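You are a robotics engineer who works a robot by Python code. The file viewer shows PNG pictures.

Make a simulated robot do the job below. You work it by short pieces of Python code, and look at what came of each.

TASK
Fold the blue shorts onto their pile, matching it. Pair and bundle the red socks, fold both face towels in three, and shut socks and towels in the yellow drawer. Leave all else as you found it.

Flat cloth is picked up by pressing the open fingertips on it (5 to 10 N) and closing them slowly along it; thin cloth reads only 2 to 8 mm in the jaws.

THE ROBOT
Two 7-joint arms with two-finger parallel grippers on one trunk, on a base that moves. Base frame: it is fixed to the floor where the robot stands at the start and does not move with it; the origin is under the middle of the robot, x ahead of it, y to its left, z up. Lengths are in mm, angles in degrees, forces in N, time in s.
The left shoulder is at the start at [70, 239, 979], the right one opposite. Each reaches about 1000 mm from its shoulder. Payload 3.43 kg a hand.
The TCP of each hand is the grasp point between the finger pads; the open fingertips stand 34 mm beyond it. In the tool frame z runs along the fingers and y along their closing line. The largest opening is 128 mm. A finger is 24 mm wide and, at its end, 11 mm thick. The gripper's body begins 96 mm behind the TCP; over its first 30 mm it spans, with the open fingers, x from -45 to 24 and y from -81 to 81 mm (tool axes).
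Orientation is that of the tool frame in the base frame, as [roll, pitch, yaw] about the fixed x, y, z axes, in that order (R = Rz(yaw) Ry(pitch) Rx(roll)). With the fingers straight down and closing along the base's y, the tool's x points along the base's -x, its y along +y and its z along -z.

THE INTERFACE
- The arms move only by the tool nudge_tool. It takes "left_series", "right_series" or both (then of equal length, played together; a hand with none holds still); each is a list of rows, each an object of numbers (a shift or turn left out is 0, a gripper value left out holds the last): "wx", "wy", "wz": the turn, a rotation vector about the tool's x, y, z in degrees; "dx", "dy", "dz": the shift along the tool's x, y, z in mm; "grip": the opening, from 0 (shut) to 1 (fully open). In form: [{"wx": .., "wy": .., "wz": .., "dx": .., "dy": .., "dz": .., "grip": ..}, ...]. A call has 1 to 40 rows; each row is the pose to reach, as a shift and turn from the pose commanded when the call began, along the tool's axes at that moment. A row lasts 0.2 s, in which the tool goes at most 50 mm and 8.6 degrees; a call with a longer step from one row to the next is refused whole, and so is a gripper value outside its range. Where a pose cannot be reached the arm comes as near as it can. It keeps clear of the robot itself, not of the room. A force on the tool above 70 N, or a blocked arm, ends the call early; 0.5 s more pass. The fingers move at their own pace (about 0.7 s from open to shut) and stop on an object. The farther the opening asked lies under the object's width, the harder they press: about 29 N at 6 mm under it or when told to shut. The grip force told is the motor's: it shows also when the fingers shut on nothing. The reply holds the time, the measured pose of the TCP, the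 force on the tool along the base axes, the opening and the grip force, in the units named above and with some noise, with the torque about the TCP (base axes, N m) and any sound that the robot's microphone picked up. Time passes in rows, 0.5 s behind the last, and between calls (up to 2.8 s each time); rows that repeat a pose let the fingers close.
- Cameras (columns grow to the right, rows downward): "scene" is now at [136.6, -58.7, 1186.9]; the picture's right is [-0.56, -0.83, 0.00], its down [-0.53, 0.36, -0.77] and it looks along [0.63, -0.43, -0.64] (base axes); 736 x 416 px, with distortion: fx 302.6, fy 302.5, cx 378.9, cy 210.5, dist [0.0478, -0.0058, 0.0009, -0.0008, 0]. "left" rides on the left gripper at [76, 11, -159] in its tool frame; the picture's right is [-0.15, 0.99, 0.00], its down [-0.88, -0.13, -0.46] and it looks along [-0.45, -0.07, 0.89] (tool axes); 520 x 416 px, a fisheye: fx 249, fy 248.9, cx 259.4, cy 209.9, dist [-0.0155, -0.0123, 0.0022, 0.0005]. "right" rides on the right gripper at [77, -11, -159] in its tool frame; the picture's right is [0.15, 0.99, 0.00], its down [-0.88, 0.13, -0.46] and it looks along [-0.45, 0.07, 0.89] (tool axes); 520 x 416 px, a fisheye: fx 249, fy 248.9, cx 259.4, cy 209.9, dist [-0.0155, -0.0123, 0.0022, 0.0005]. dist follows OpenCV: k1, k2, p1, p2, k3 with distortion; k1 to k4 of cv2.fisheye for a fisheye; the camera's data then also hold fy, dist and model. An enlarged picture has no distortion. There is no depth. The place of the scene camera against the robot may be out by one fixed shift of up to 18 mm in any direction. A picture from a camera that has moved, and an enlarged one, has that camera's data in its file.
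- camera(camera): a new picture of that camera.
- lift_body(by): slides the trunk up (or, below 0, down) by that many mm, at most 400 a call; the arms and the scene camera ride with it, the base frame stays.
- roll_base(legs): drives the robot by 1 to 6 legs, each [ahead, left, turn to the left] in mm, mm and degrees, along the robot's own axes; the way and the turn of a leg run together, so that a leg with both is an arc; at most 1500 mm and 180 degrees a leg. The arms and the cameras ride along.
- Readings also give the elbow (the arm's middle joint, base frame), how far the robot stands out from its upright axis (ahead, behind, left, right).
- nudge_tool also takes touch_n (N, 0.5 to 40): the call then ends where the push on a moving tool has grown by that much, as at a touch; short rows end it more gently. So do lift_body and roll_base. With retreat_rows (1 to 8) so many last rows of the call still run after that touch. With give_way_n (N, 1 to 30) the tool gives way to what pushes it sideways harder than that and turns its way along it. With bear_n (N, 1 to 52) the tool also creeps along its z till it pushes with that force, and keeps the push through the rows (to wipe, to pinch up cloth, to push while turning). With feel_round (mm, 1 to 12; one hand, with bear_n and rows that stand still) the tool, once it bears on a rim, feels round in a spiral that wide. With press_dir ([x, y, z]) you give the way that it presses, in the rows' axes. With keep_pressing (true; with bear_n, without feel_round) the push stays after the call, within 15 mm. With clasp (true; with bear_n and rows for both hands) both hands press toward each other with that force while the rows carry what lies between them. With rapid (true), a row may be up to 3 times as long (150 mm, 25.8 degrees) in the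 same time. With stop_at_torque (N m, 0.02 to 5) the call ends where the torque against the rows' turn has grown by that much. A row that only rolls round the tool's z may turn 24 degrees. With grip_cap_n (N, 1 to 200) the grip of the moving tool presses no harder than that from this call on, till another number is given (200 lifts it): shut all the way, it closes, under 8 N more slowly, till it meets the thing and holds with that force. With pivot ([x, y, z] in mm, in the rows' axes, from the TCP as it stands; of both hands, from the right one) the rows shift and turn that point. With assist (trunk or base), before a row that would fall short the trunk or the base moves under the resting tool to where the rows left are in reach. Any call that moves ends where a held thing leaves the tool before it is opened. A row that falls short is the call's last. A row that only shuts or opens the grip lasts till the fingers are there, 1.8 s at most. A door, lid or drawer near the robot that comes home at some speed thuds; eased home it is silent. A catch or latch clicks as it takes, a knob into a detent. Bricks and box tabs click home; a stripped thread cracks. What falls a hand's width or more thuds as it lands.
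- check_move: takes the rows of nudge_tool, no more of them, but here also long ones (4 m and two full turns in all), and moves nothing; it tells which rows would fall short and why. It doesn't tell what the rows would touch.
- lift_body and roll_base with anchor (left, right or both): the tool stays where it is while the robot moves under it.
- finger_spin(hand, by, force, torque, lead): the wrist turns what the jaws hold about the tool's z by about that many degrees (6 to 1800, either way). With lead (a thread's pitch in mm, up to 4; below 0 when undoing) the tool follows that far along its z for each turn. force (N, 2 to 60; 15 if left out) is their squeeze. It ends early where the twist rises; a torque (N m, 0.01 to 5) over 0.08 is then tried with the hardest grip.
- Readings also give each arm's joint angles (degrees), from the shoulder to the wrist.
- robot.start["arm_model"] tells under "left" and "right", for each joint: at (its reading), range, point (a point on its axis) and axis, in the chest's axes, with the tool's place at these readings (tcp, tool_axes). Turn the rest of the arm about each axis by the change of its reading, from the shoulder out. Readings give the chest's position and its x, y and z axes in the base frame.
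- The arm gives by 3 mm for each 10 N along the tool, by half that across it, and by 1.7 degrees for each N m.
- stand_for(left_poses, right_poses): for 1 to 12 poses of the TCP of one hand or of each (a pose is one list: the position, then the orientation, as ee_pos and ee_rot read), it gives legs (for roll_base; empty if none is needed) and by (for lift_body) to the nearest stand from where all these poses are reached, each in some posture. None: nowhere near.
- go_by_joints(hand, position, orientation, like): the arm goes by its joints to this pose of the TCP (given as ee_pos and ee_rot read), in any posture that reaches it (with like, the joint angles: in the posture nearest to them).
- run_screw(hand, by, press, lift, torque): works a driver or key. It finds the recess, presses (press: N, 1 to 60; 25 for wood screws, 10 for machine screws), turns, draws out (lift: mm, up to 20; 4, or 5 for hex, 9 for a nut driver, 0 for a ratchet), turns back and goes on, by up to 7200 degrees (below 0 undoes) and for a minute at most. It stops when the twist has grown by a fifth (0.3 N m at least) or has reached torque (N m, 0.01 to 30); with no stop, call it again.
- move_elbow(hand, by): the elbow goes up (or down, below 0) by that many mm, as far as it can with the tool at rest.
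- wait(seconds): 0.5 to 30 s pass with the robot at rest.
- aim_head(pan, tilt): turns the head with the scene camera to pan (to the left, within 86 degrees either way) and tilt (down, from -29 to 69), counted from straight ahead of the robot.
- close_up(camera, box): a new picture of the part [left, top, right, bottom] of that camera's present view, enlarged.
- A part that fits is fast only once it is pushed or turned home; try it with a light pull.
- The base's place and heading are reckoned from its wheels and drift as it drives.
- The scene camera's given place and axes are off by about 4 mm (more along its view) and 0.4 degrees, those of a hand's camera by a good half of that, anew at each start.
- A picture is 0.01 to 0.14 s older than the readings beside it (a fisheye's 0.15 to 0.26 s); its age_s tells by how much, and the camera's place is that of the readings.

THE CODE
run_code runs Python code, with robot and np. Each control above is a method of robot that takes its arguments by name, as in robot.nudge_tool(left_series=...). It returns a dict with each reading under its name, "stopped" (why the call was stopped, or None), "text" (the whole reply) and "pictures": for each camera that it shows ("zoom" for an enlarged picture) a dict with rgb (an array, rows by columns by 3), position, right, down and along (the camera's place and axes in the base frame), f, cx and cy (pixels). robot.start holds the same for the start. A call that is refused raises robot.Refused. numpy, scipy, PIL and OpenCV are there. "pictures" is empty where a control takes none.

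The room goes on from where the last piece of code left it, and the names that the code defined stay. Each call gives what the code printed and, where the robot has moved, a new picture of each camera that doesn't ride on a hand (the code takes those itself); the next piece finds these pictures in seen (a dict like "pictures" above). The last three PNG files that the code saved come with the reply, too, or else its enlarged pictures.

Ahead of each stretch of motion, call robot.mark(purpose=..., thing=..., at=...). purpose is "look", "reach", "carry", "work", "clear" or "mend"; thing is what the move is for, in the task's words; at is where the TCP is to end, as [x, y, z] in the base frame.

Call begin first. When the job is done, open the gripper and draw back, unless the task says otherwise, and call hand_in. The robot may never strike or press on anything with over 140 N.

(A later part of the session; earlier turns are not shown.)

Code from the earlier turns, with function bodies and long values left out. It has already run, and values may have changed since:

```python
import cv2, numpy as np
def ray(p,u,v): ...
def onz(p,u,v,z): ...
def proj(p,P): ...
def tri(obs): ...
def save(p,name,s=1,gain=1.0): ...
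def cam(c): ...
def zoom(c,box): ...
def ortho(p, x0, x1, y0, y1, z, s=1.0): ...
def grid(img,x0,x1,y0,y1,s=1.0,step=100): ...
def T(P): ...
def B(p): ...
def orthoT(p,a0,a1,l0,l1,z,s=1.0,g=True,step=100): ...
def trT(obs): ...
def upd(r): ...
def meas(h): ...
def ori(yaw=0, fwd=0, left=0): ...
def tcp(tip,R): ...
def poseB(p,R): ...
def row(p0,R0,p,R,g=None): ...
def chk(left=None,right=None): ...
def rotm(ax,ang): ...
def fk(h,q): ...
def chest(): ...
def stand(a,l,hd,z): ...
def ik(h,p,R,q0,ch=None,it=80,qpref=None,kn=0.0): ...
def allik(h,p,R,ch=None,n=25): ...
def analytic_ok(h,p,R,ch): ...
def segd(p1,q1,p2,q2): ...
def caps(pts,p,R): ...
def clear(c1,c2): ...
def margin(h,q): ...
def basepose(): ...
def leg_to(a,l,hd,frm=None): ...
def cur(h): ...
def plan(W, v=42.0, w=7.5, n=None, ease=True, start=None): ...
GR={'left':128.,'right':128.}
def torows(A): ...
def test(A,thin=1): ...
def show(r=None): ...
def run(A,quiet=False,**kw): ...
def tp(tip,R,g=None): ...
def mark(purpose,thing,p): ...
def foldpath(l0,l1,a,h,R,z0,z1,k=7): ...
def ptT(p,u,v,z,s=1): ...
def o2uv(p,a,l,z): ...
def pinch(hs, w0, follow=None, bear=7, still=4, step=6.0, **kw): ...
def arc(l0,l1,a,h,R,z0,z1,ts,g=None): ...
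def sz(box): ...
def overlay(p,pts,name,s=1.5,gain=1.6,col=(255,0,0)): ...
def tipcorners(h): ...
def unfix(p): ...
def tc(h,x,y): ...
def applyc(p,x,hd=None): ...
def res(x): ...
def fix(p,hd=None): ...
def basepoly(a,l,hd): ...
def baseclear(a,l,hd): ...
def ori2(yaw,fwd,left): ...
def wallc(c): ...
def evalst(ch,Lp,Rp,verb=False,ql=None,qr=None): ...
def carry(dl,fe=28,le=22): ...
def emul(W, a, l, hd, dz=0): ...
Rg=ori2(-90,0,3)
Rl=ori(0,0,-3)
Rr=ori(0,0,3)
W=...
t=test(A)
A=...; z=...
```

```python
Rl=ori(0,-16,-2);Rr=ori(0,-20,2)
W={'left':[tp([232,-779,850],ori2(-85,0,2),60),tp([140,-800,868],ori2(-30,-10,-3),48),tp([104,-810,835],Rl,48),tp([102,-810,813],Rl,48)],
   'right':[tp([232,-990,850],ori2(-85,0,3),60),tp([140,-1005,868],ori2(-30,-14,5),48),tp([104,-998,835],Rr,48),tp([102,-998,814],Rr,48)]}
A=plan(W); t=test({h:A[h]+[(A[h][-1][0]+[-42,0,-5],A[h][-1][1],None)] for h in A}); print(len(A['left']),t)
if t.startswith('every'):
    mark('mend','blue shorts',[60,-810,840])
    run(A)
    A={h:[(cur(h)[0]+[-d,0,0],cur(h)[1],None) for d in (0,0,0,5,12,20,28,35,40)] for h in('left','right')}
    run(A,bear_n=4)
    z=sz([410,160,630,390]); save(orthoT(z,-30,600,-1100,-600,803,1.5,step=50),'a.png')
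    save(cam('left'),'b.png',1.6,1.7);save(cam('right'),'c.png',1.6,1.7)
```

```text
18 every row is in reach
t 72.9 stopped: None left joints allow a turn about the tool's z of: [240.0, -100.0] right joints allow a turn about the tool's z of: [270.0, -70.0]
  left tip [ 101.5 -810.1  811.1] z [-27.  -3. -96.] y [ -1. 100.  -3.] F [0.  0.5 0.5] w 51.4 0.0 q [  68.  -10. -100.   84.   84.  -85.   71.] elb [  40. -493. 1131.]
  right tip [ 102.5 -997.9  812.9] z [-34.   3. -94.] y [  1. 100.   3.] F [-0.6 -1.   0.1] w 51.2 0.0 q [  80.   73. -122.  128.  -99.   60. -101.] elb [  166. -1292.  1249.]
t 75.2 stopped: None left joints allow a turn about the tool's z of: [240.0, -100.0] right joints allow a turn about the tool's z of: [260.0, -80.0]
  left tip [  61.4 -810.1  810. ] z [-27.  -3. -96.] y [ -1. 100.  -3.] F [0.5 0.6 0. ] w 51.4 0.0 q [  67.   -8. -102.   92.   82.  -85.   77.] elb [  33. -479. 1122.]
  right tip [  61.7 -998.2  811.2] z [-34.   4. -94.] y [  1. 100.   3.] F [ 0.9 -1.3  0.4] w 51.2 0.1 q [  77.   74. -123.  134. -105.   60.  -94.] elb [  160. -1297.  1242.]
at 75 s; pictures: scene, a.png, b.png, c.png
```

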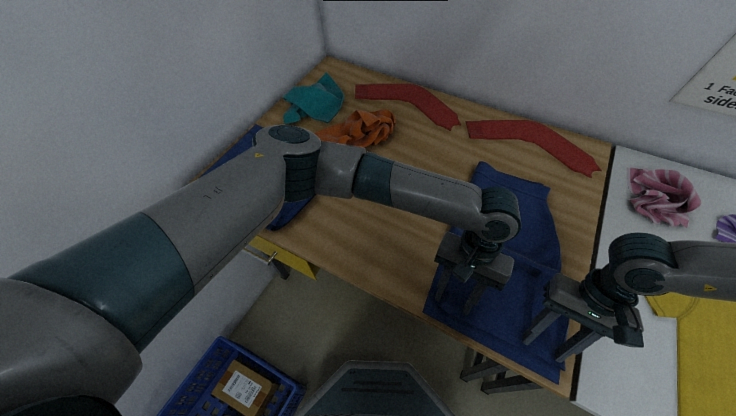

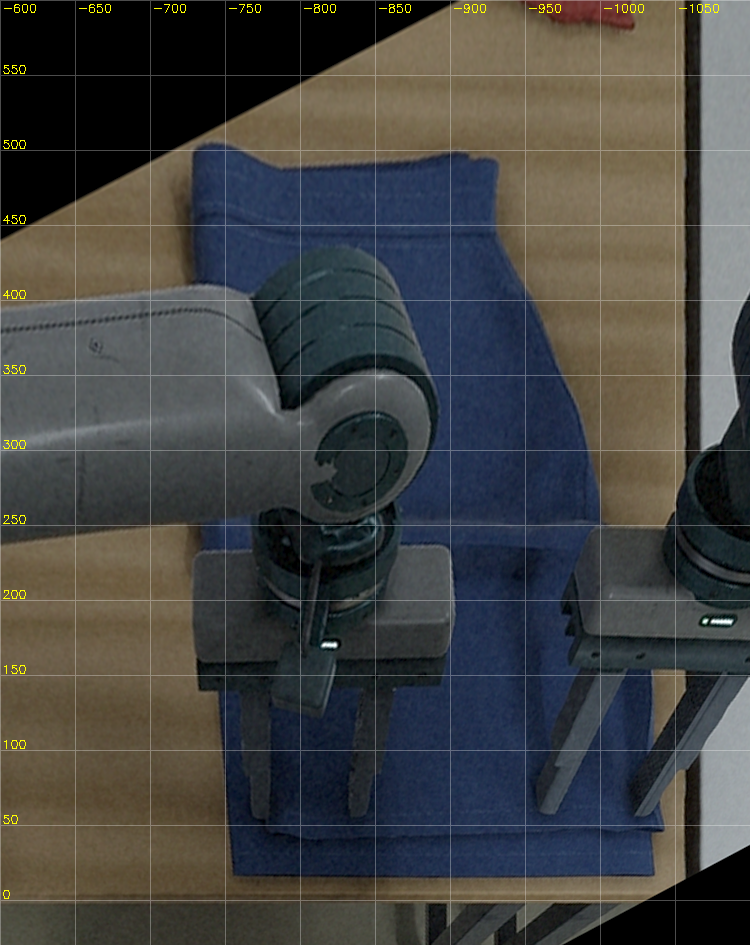

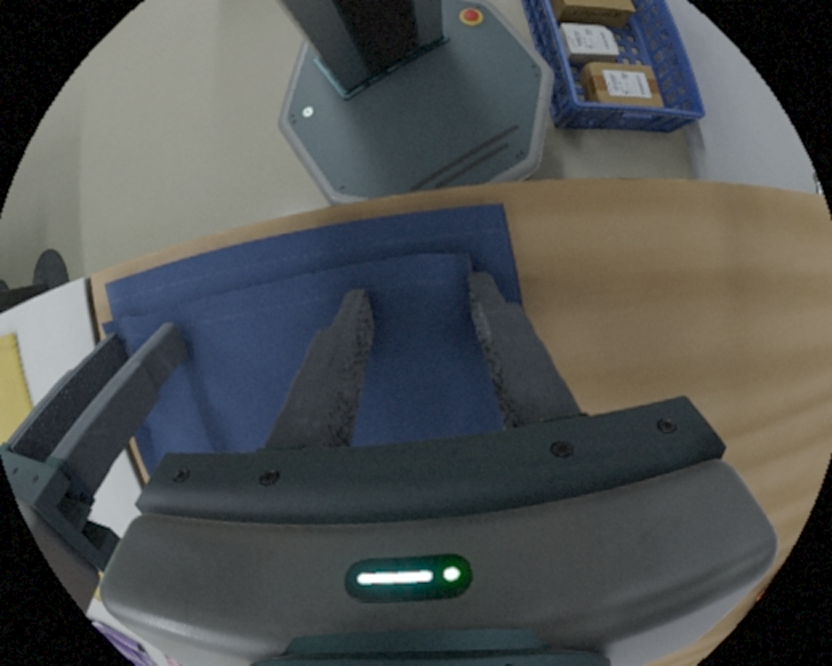

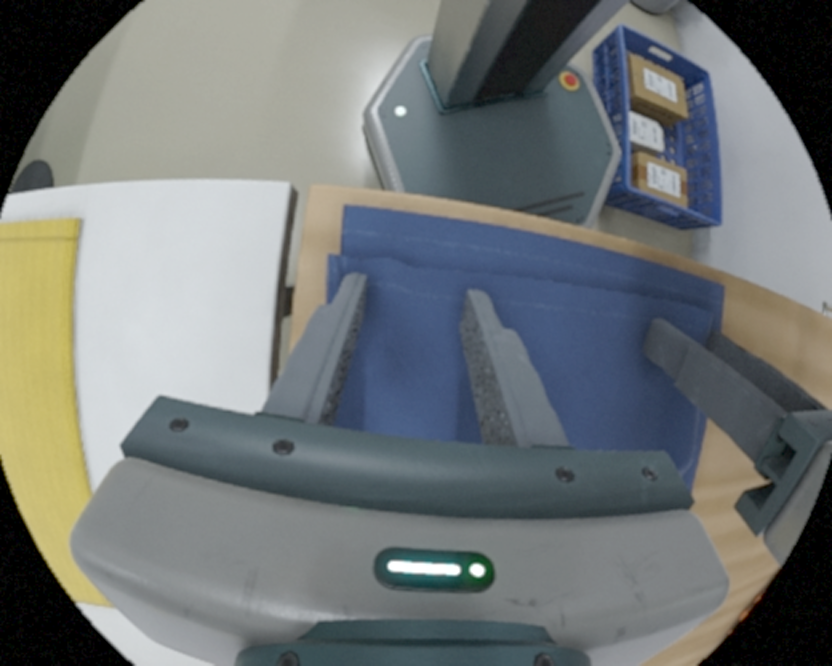

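```python
save(sz([480,220,590,310]),'a.png',1.6,2.2); save(sz([460,150,570,230]),'b.png',1.5,2.2)
```

```text
at 75 s; pictures: a.png, b.png
```

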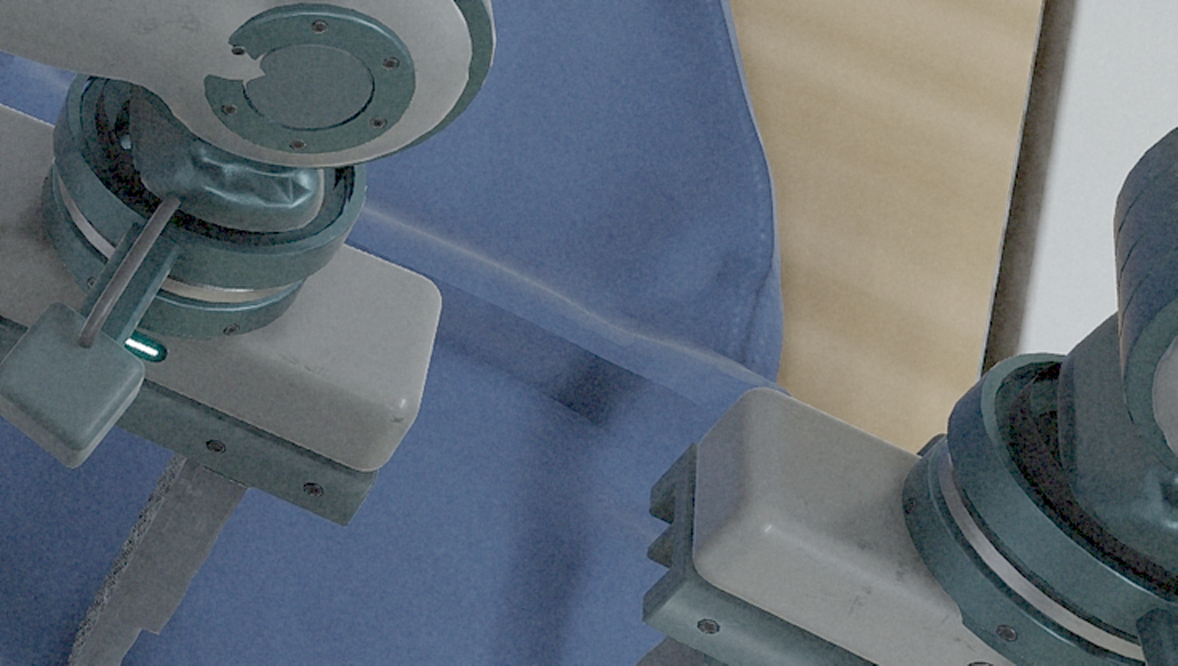

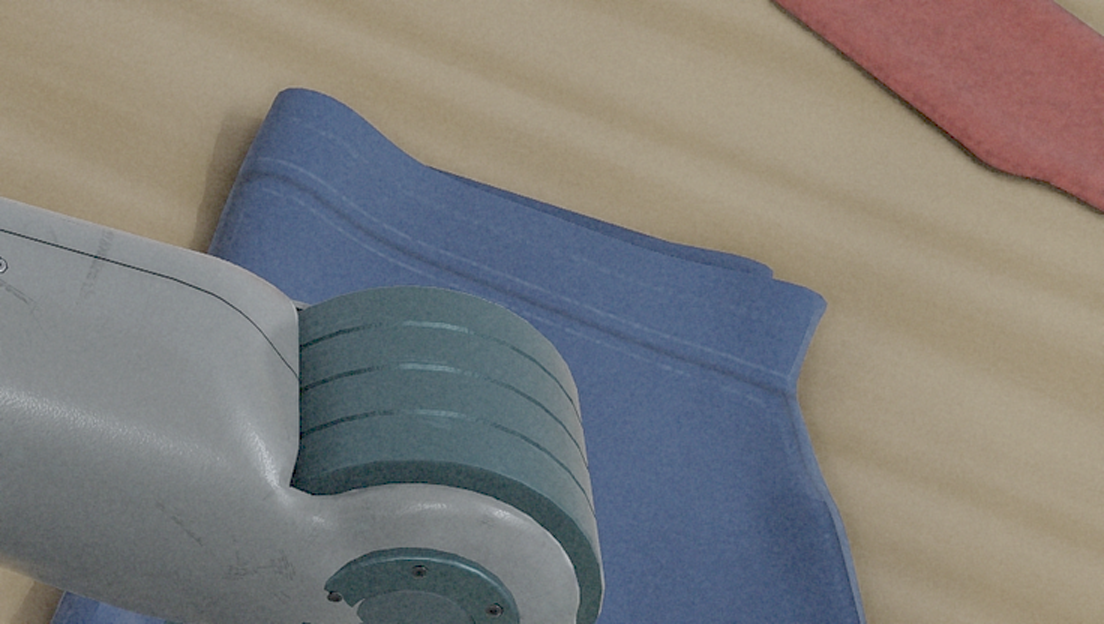

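```python
A={}
for h,dz in (('left',-2.4),('right',-2.8)):
    p,R=cur(h); A[h]=[(p+[-d,0,dz],R,None) for d in (0,0,4,9,14,19,23,26)]
print(test(A)); run(A)
z=sz([410,150,630,400]); save(orthoT(z,-30,600,-1100,-600,803,1.5,step=50),'a.png')
save(cam('left'),'b.png',1.6,1.7)
```

```text
every row is in reach
t 77.2 stopped: None left joints allow a turn about the tool's z of: [250.0, -90.0] right joints allow a turn about the tool's z of: [260.0, -80.0]
  left tip [  35.4 -810.1  808.2] z [-27.  -3. -96.] y [ -1. 100.  -3.] F [1.5 0.1 1.8] w 51.4 0.0 q [  66.   -7. -102.   97.   81.  -85.   81.] elb [  28. -473. 1115.]
  right tip [  36.6 -998.   809. ] z [-34.   3. -94.] y [  1. 100.   3.] F [ 1.  -1.1  3.1] w 51.2 0.1 q [  74.   74. -123.  137. -110.   59.  -89.] elb [  159. -1296.  1236.]
at 77 s; pictures: scene, a.png, b.png
```

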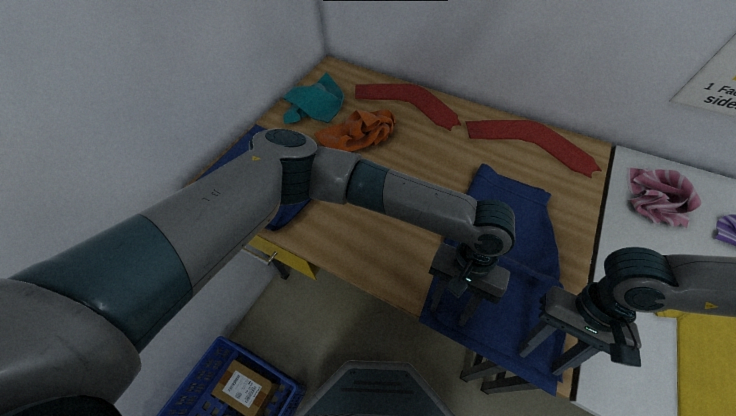

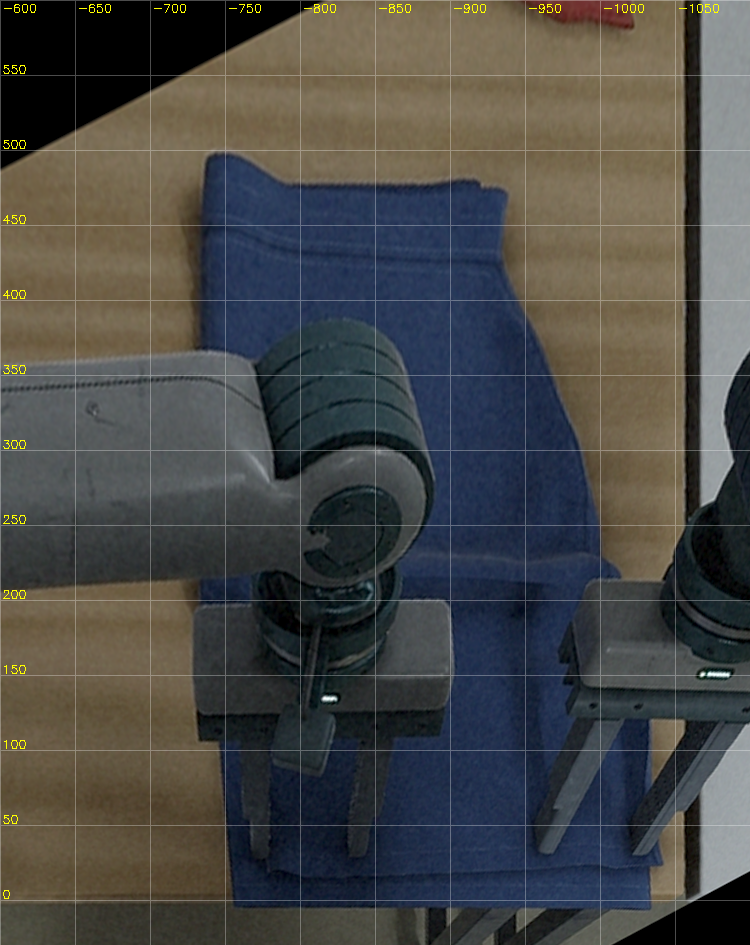

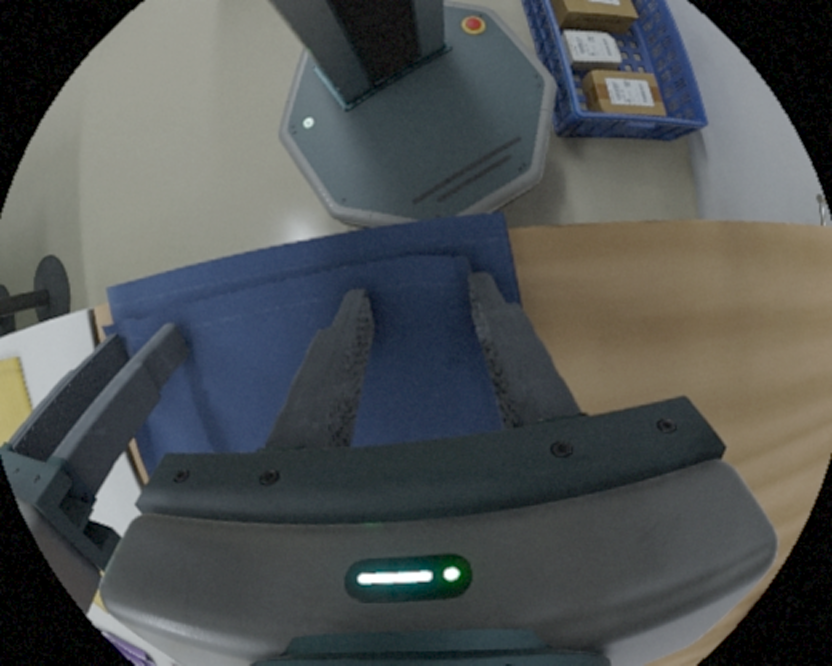

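```python
Rl=ori(0,0,-5);Rr=ori(0,0,5)
W={'left':[tp([45,-808,835],ori(0,-15,-2),52),tp([150,-775,868],ori(0,-5,-4),56),tp([210,-755,850],Rl,56)],
   'right':[tp([45,-998,835],ori(0,-20,2),52),tp([150,-992,868],ori(0,-8,4),56),tp([210,-988,850],Rr,56)]}
A=plan(W); t=test(A); print(len(A['left']),t)
if t.startswith('every'):
    mark('reach','blue shorts',[210,-755,836])
    run(A)
    L9=cam('left');R9=cam('right')
    save(L9,'a.png',2,1.7);save(R9,'b.png',2,1.7);save(sz([410,150,630,400]),'c.png',1.6,2)
```

```text
8 every row is in reach
t 79.6 stopped: None left joints allow a turn about the tool's z of: [230.0, -130.0] right joints allow a turn about the tool's z of: [270.0, -80.0]
  left tip [ 210.4 -755.8  849.9] z [  -1.   -9. -100.] y [ -0. 100.  -9.] F [-1.  -0.1 -0.1] w 54.6 0.1 q [ 73.  -4. -96.  86.  76. -79.  65.] elb [  40. -442. 1167.]
  right tip [ 210.1 -987.6  849.6] z [  -1.    9. -100.] y [ -0. 100.   9.] F [ 0.4 -1.5  0.1] w 54.4 0.1 q [  85.   77. -118.  130. -113.   62.  -96.] elb [  147. -1311.  1267.]
at 80 s; pictures: scene, a.png, b.png, c.png
```

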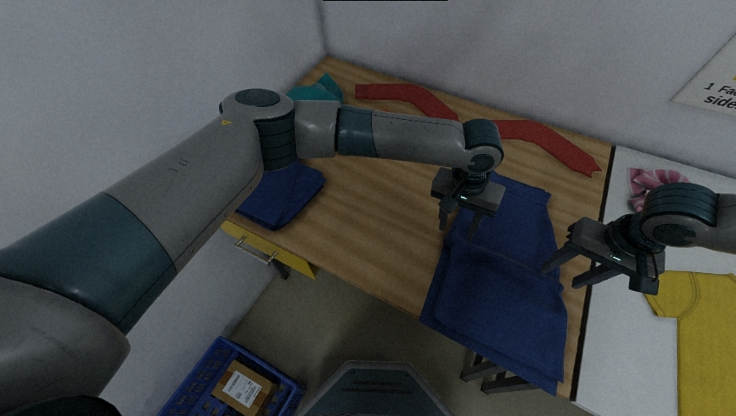

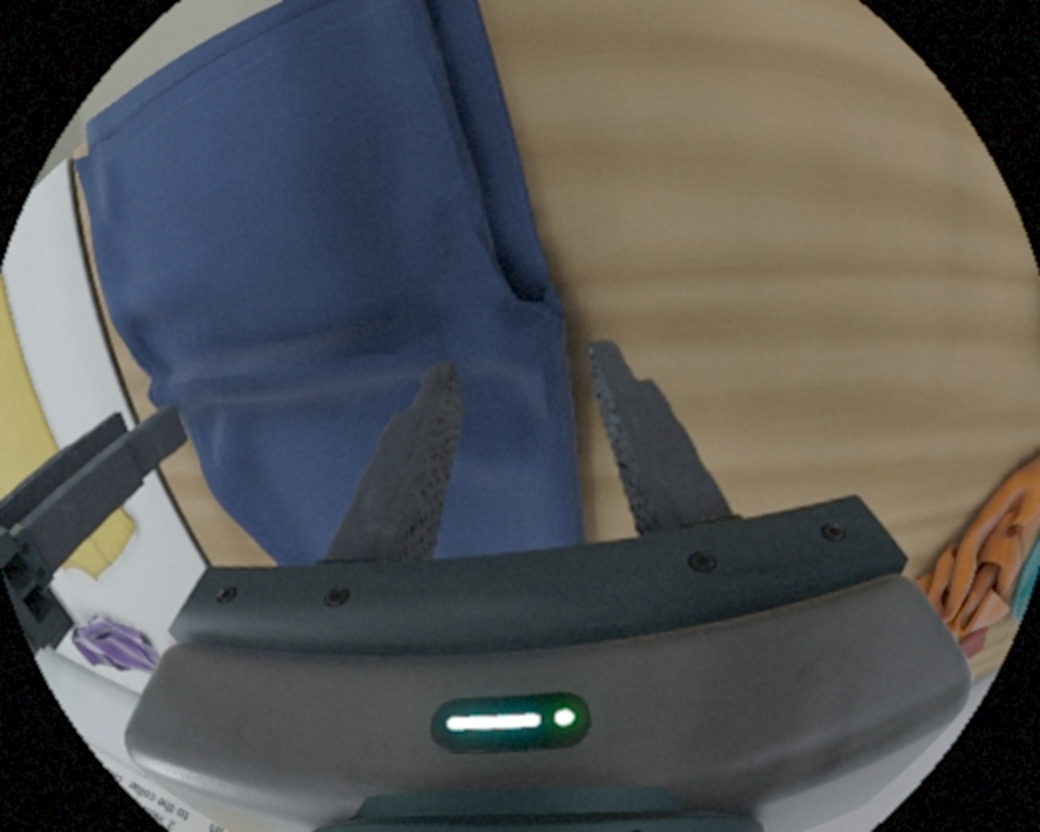

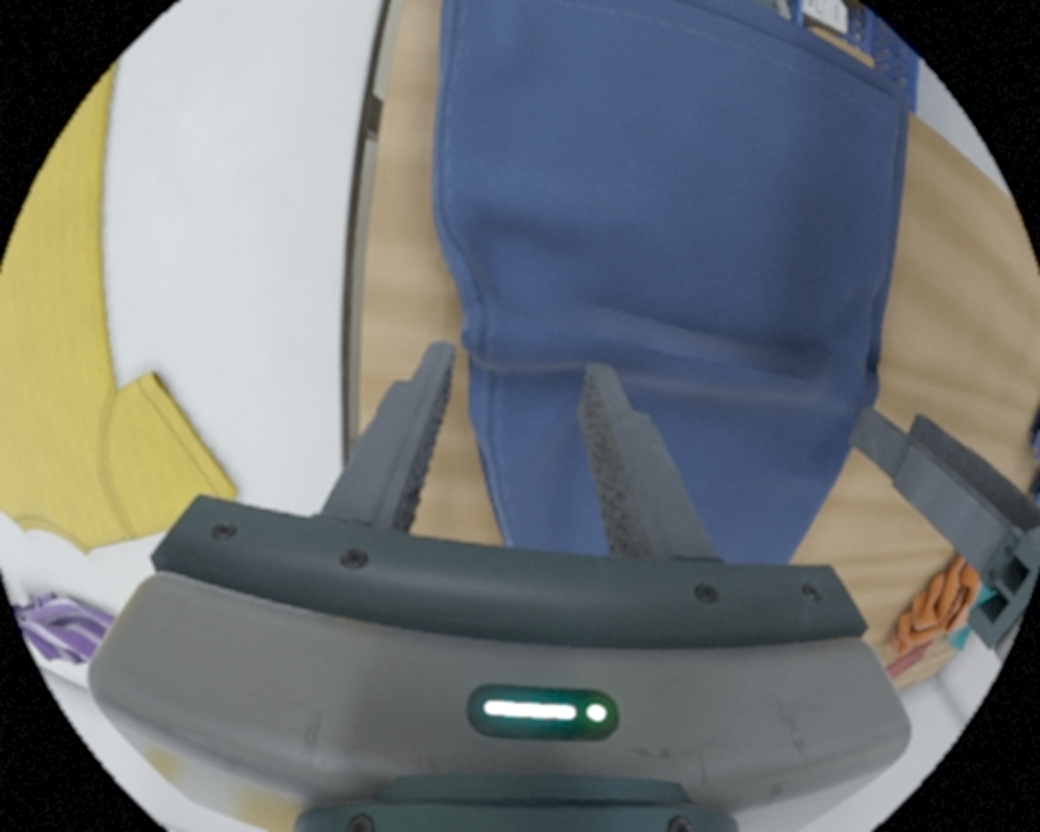

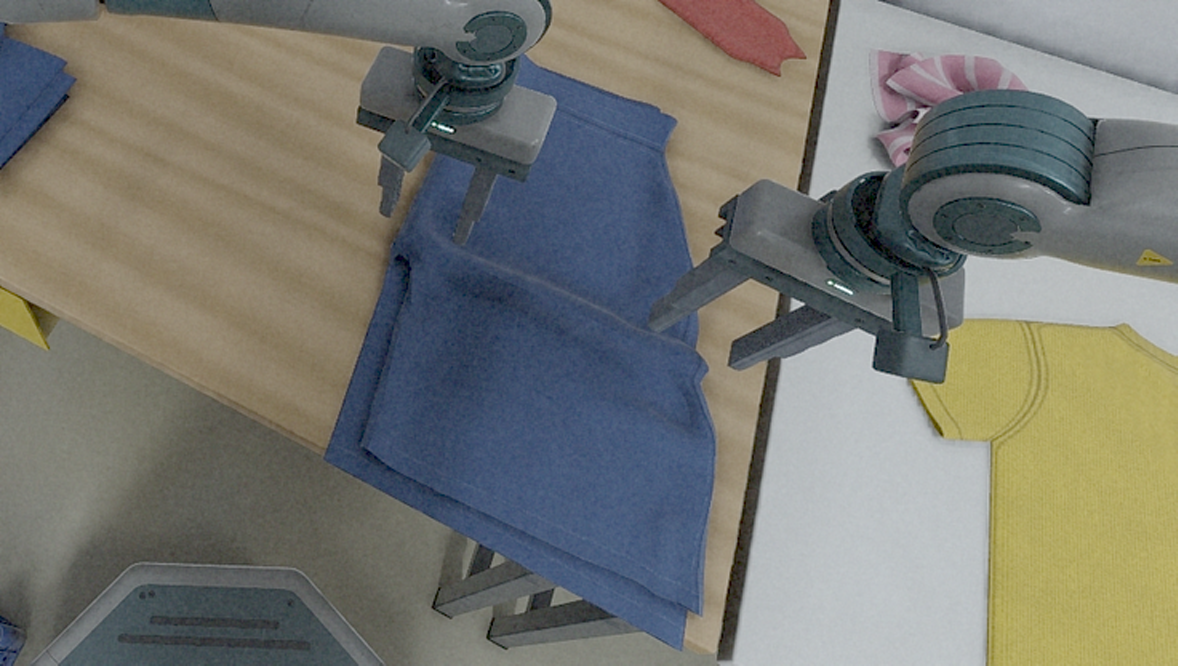

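```python
for z in (805,815,825):
    print(z,'L',[ptT(L9,u,v,z,2) for u,v in [(548,298),(563,312),(570,380),(577,450)]])
    print(z,'R',[ptT(R9,u,v,z,2) for u,v in [(458,285),(462,338),(469,375),(473,440)]])
save(zoom('right',[190,120,330,232]),'a.png',1.2,2);save(zoom('left',[200,110,340,222]),'b.png',1.2,2)
```

```text
805 L [array([ 189.6, -742.1,  805. ]), array([ 197.5, -735.7,  805. ]), array([ 233.9, -736.2,  805. ]), array([ 276. , -736.5,  805. ])]
805 R [array([  185.4, -1016.2,   805. ]), array([  212. , -1011.1,   805. ]), array([  231.3, -1005.4,   805. ]), array([ 269.1, -999.1,  805. ])]
815 L [array([ 187.3, -741.5,  815. ]), array([ 194.8, -735.3,  815. ]), array([ 229.7, -735.9,  815. ]), array([ 270.1, -736.2,  815. ])]
815 R [array([  183.3, -1016.1,   815. ]), array([  208.7, -1011.3,   815. ]), array([  227.3, -1005.8,   815. ]), array([ 263.4, -999.8,  815. ])]
825 L [array([ 185. , -740.9,  825. ]), array([ 192.2, -735. ,  825. ]), array([ 225.5, -735.5,  825. ]), array([ 264.1, -735.8,  825. ])]
825 R [array([  181.2, -1016.1,   825. ]), array([  205.4, -1011.5,   825. ]), array([  223.2, -1006.3,   825. ]), array([  257.7, -1000.5,   825. ])]
at 80 s; pictures: a.png, b.png
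```

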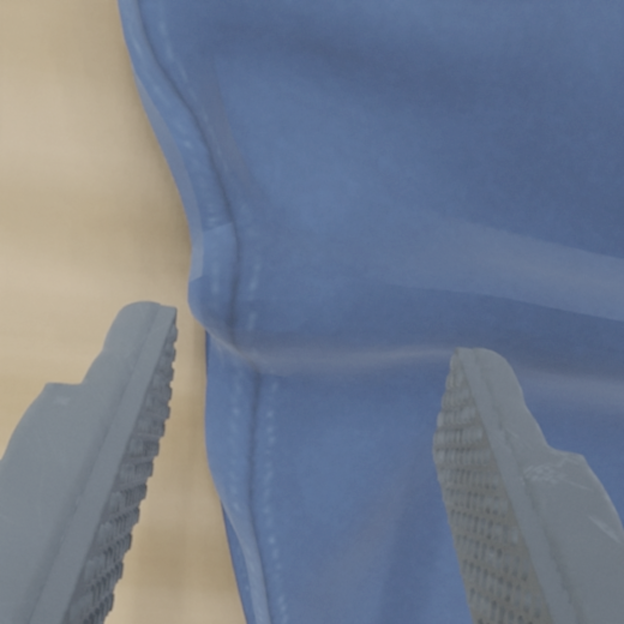

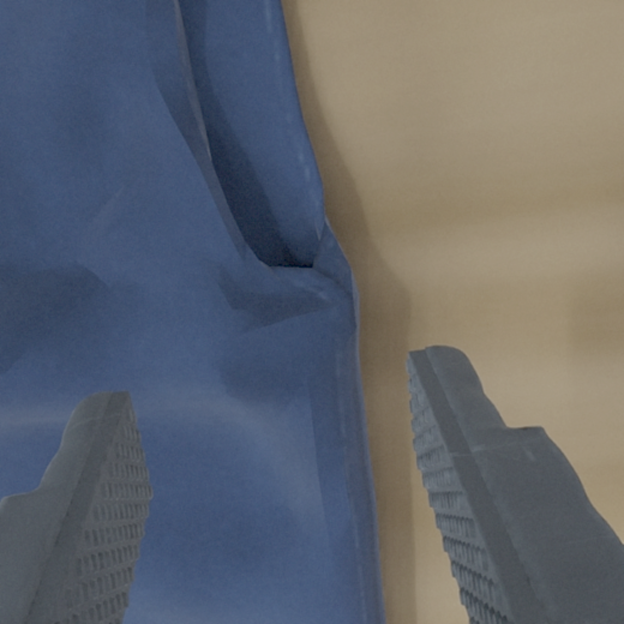

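```python
def scoop_pose(outer,inward,w,dh,base_R,thmax=11):
    # outer: point of the outer fingertip's inner edge; inward: horizontal unit vector toward the cloth
    th=min(np.arcsin(min(dh/max(w,1),1)),np.radians(thmax)); inward=np.array(inward,float)
    ax=np.cross(inward,[0,0,1.]); R=rotm(ax,th)@base_R
    c=np.array(outer,float)+(rotm(ax,th)@inward)*w/2
    return tcp(c,R),R
def scoop(spec,bear=8,still=4,step=6.,wend=18,**kw):
    # spec: {hand:(inward,w0,dh,base_R)}; starts from the present pose; the inner finger stays put
    A={}; n=max(int(np.ceil((s[1]-wend)/step)) for s in spec.values())
    for h,(inw,w0,dh,Rb) in spec.items():
        p,R=cur(h); inw=np.array(inw,float); p1,R1=scoop_pose([0,0,0],inw,w0,dh,Rb); o=p-p1
        rows=[(p,R,None)]*still
        for w in np.linspace(w0,wend,n+1)[1:]:
            q,Rq=scoop_pose(o+inw*(w0-w),inw,w,dh,Rb); rows.append((q,Rq,float(w)))
        rows+=[(q+inw*2,Rq,0)]*4; A[h]=rows
    return run(A,bear_n=bear,**kw)
Rb=ori()
pl,Rl=scoop_pose([211,-730,804],[0,-1,0],56,5,Rb); pr,Rr=scoop_pose([211,-1016,804],[0,1,0],62,5,Rb)
print(Rl[:,2],Rr[:,2],pl,pr)
GR.update(left=52,right=52)
run(plan({'left':[(pl+[0,0,20],Rl,56),(pl,Rl,56)],'right':[(pr+[0,0,20],Rr,62),(pr,Rr,62)]},v=16))
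```

```text
[ 0.  -0.1 -1. ] [ 0.   0.1 -1. ] [ 211.  -754.9  840.4] [ 211.  -987.8  840.4]
t 81.3 stopped: None left joints allow a turn about the tool's z of: [230.0, -130.0] right joints allow a turn about the tool's z of: [270.0, -80.0]
  left tip [ 210.6 -758.5  806.2] z [  -0.   -9. -100.] y [  0. 100.  -9.] F [-0.2  0.2  0.4] w 54.6 0.2 q [ 70.  -5. -98.  82.  73. -76.  63.] elb [  33. -451. 1141.]
  right tip [ 210.9 -984.   806.4] z [  -0.    8. -100.] y [ -1. 100.   8.] F [-0.2 -0.8  0. ] w 62.2 0.1 q [  79.   74. -119.  127. -118.   57.  -93.] elb [  163. -1294.  1250.]
at 81 s; pictures: scene
```

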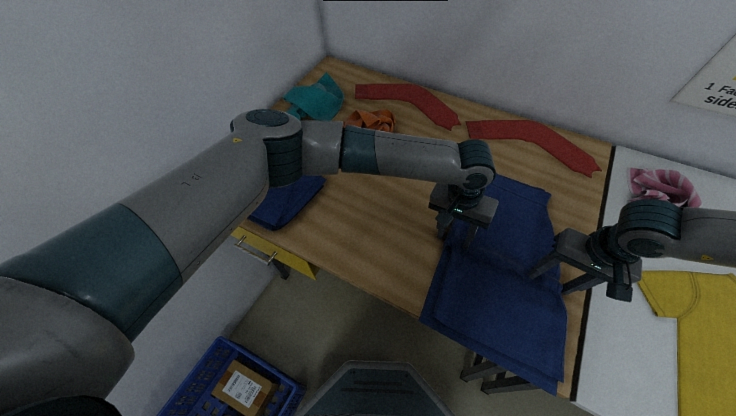

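```python
mark('work','blue shorts',[211,-776,836])
r=scoop({'left':([0,-1,0],56,5,Rb),'right':([0,1,0],62,5,Rb)},bear=9)
save(zoom('left',[170,100,350,244]),'a.png',1.2,2);save(zoom('right',[170,100,350,244]),'b.png',1.2,2);save(sz([410,150,630,400]),'c.png',1.6,2)
```

```text
t 84.8 stopped: None left joints allow a turn about the tool's z of: [230.0, -130.0] right joints allow a turn about the tool's z of: [270.0, -80.0]
  left tip [ 210.9 -780.3  803.8] z [ -0. -19. -98.] y [  1.  98. -19.] F [-1.2  0.3  8.3] w 4.0 28.7 q [ 67.  -4. -96.  82.  74. -73.  60.] elb [  26. -447. 1125.]
  right tip [ 210.2 -960.5  804.5] z [ -0.  20. -98.] y [-0. 98. 20.] F [-0.3 -3.1  7.6] w 8.8 28.9 q [  77.   74. -117.  126. -118.   50.  -95.] elb [  159. -1298.  1246.]
at 85 s; pictures: scene, a.png, b.png, c.png
```

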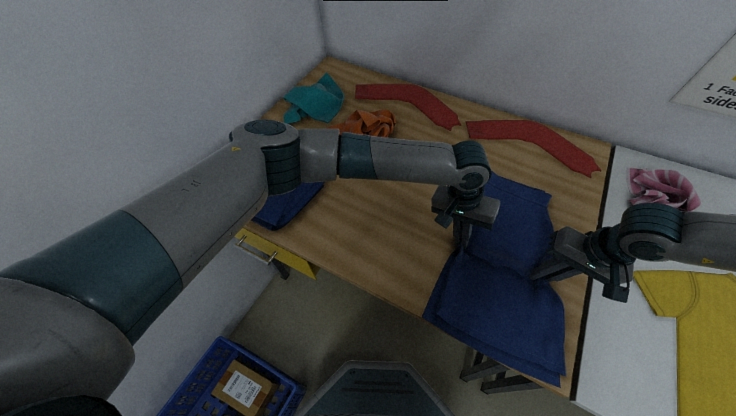

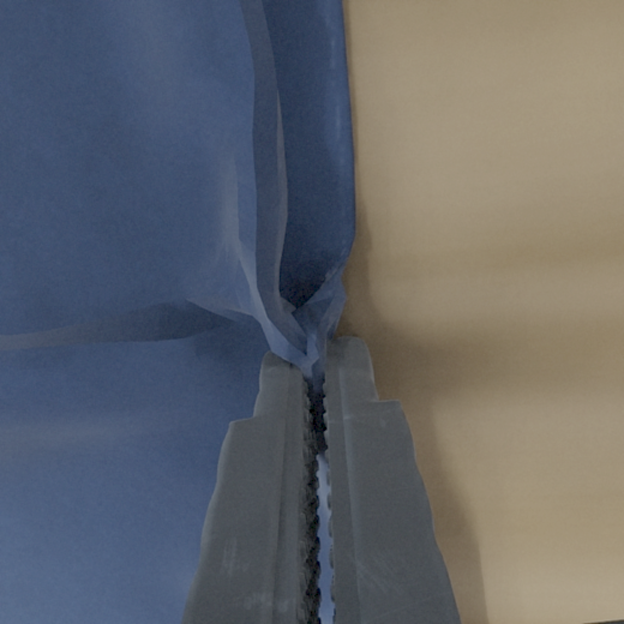

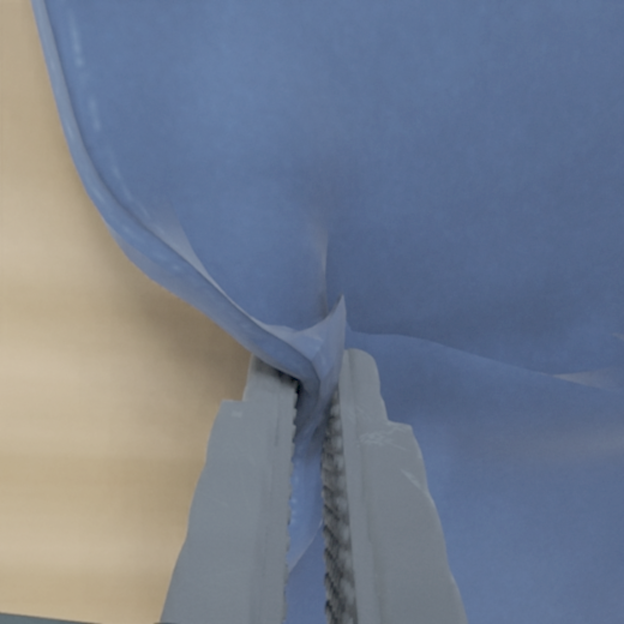

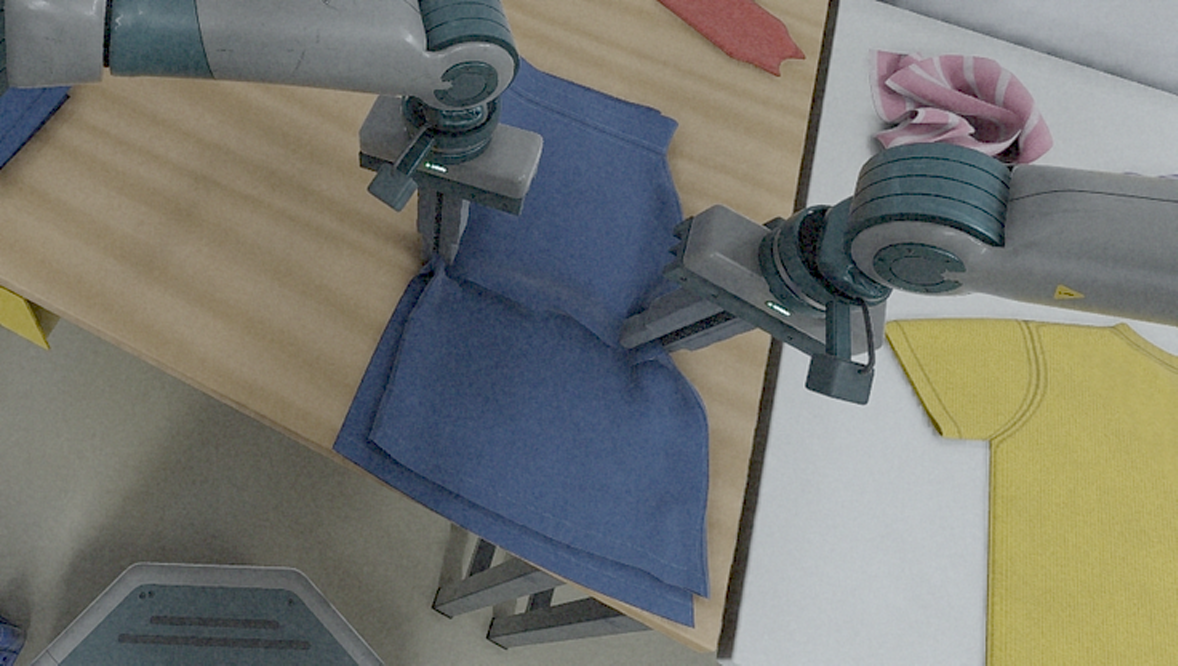

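```python
mark('carry','blue shorts',[46,-85,875])
run(plan({'left':[tp([211,-776,830],ori(0,0,-11),0),tp([215,-755,905],ori(0,0,-10),0)],'right':[tp([211,-962,830],ori(0,0,11),0),tp([215,-968,905],ori(0,0,13),0)]},v=18))
save(sz([410,150,630,400]),'c.png',1.6,2);save(cam('left'),'a.png',1.6,1.7);save(cam('right'),'b.png',1.6,1.7)
```

```text
t 86.8 stopped: None left joints allow a turn about the tool's z of: [230.0, -110.0] right joints allow a turn about the tool's z of: [270.0, -70.0]
  left tip [ 215.  -758.9  901.9] z [ -1. -18. -98.] y [  0.  98. -18.] F [-0.5 -8.4 -1.3] w 3.8 29.2 q [ 75.  -1. -91.  89.  80. -80.  64.] elb [  37. -420. 1183.]
  right tip [ 215.7 -964.6  902.7] z [  0.  23. -97.] y [ 0. 97. 23.] F [ 0.9  7.3 -1.3] w 8.4 27.4 q [  86.   82. -110.  133. -105.   60. -101.] elb [  120. -1334.  1276.]
at 87 s; pictures: scene, c.png, a.png, b.png
```

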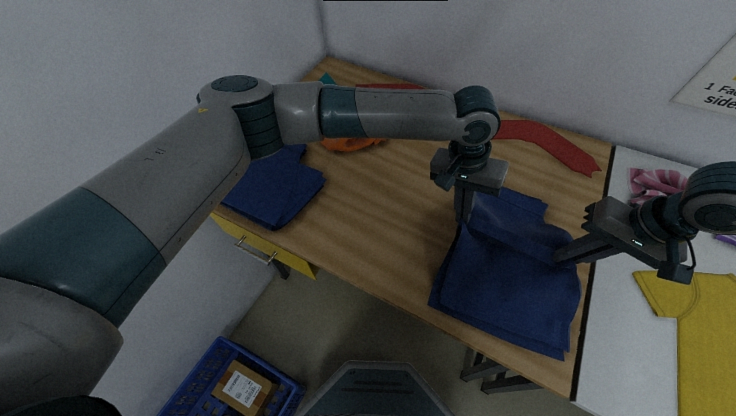

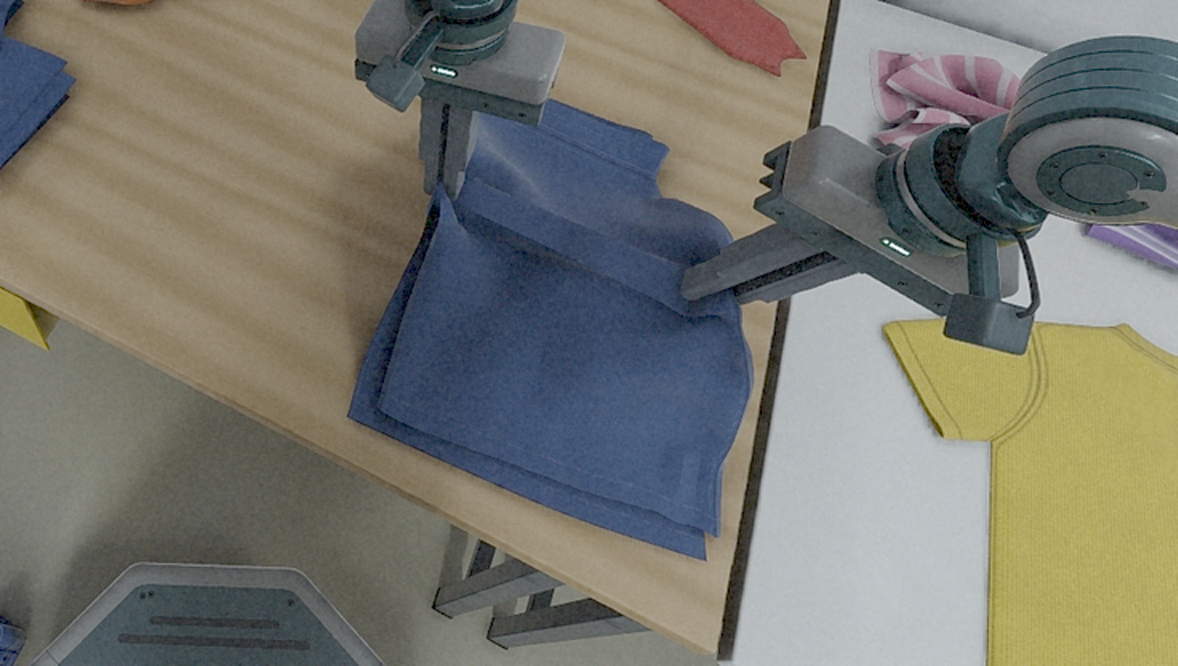

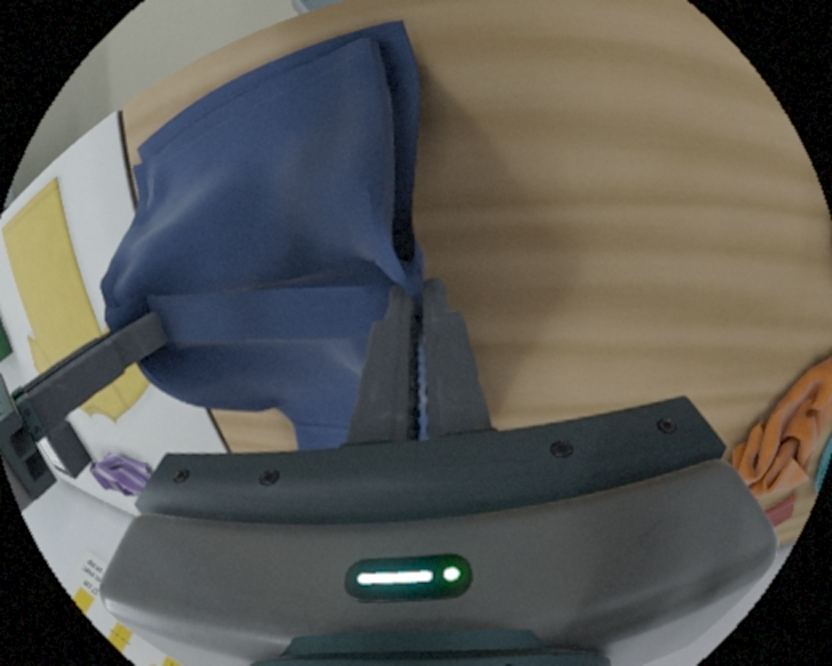

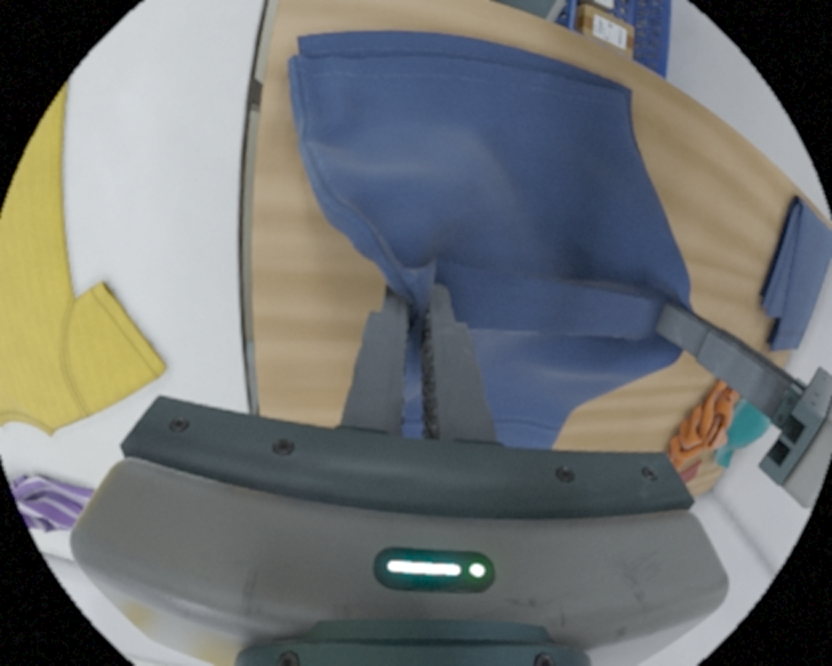

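```python
def pair(a,l,z,fw,ll,lr,sp=200,da=0): return tp([a,l,z],ori(0,fw,ll),0),tp([a+da,l-sp,z],ori(0,fw,lr),0)
def both(lst): return {'left':[x[0] for x in lst],'right':[x[1] for x in lst]}
P1=[pair(220,-752,950,0,-9,13),pair(235,-690,1105,4,-4,15),pair(245,-430,1122,8,6,20),pair(285,-92,1118,10,15,26,da=4)]
P2=[pair(270,-90,1080,12,15,26,da=4),pair(170,-90,1000,18,15,27,da=5),pair(80,-90,905,24,15,28,da=5),pair(38,-90,842,26,15,28,da=5)]
A=plan(both(P1),v=38); print(len(A['left']),test(A))
print(test(plan(both(P1+P2)),2))
print(evalst(chest(),both(P1+P2)['left'],both(P1+P2)['right'],True))
```

```text
24 every row is in reach
every row is in reach
[ 74.  -2. -82.  89.  78. -90.  63.] 0 [  42.   80.  -52.  134.  -99.   75. -103.] 0 67 345 [  39. -427. 1177.] [  117. -1334.  1231.]
[ 91.   2. -79.  92.  90. -96.  63.] 0 [ 67.  69. -48. 135. -85.  95. -91.] 0 59 307 [  41. -389. 1308.] [  183. -1274.  1245.]
[  89.   23.  -73.   93.   79. -105.   41.] 0 [ 94.  37. -81. 119. -96.  82. -71.] 0 49 178 [ -49. -260. 1292.] [  285. -1047.  1321.]
[  82.   26.  -48.   51.   45. -101.  -14.] 0 [ 98.  -5. -94.  58. -91.  64. -89.] 0 46 24 [ -67. -245. 1256.] [ 205. -746. 1349.]
[ 76.  30. -46.  60.  45. -99. -11.] 0 [ 96.  -5. -96.  62. -96.  62. -83.] 0 46 22 [ -96. -227. 1219.] [ 207. -745. 1332.]
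[ 61.  49. -49.  88.  54. -89.   1.] 0 [  91.   -8. -101.   79. -118.   63.  -57.] 0 49 22 [-240. -170. 1165.] [ 196. -727. 1290.]
[ 41.  62. -46. 101.  52. -70.   7.] 0 [  79.  -16. -106.   83. -137.   72.  -42.] 0 51 21 [-367. -164. 1141.] [ 151. -691. 1207.]
[ 30.  66. -46. 102.  48. -58.  10.] 0 [  70.  -19. -109.   79. -147.   74.  -39.] 0 50 21 [-412. -170. 1135.] [ 113. -680. 1148.]
(np.float64(5.135893682006237e-13), np.float64(46.325705011877915), np.float64(3.6017369866168387), np.float64(20.840241742995403))
at 87 s; pictures: scene
```

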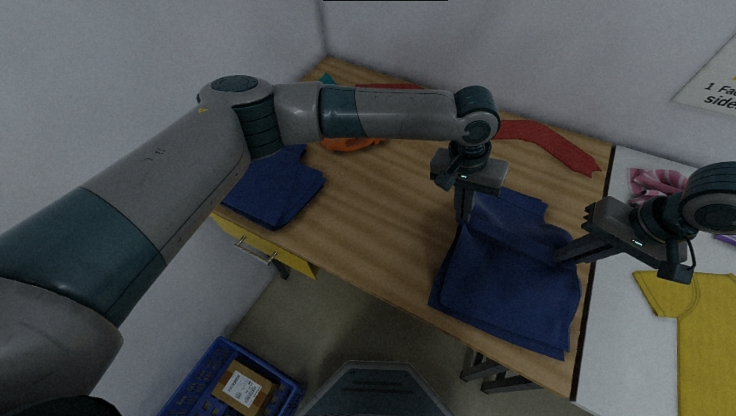

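```python
run(plan(both(P1[:2]+[pair(245,-480,1122,8,5,19)]),v=38))
save(sz([180,20,520,300]),'c.png',1.6,2);save(cam('left'),'a.png',1.6,1.7);save(cam('right'),'b.png',1.6,1.7)
```

```text
t 90.3 stopped: None left joints allow a turn about the tool's z of: [220.0, -120.0] right joints allow a turn about the tool's z of: [240.0, -100.0]
  left tip [ 245.  -480.7 1119.2] z [ 13.   9. -99.] y [ -1. 100.   9.] F [ 0.3 -1.1 -0.8] w 3.8 28.7 q [ 95.  21. -82.  96.  86. -98.  48.] elb [ -36. -276. 1334.]
  right tip [ 245.1 -678.3 1118. ] z [ 14.  32. -94.] y [-2. 95. 32.] F [ 0.7 -1.  -1.8] w 8.0 26.0 q [105.  44. -95. 125. -92.  73. -71.] elb [  266. -1099.  1377.]
at 91 s; pictures: scene, c.png, a.png, b.png
```

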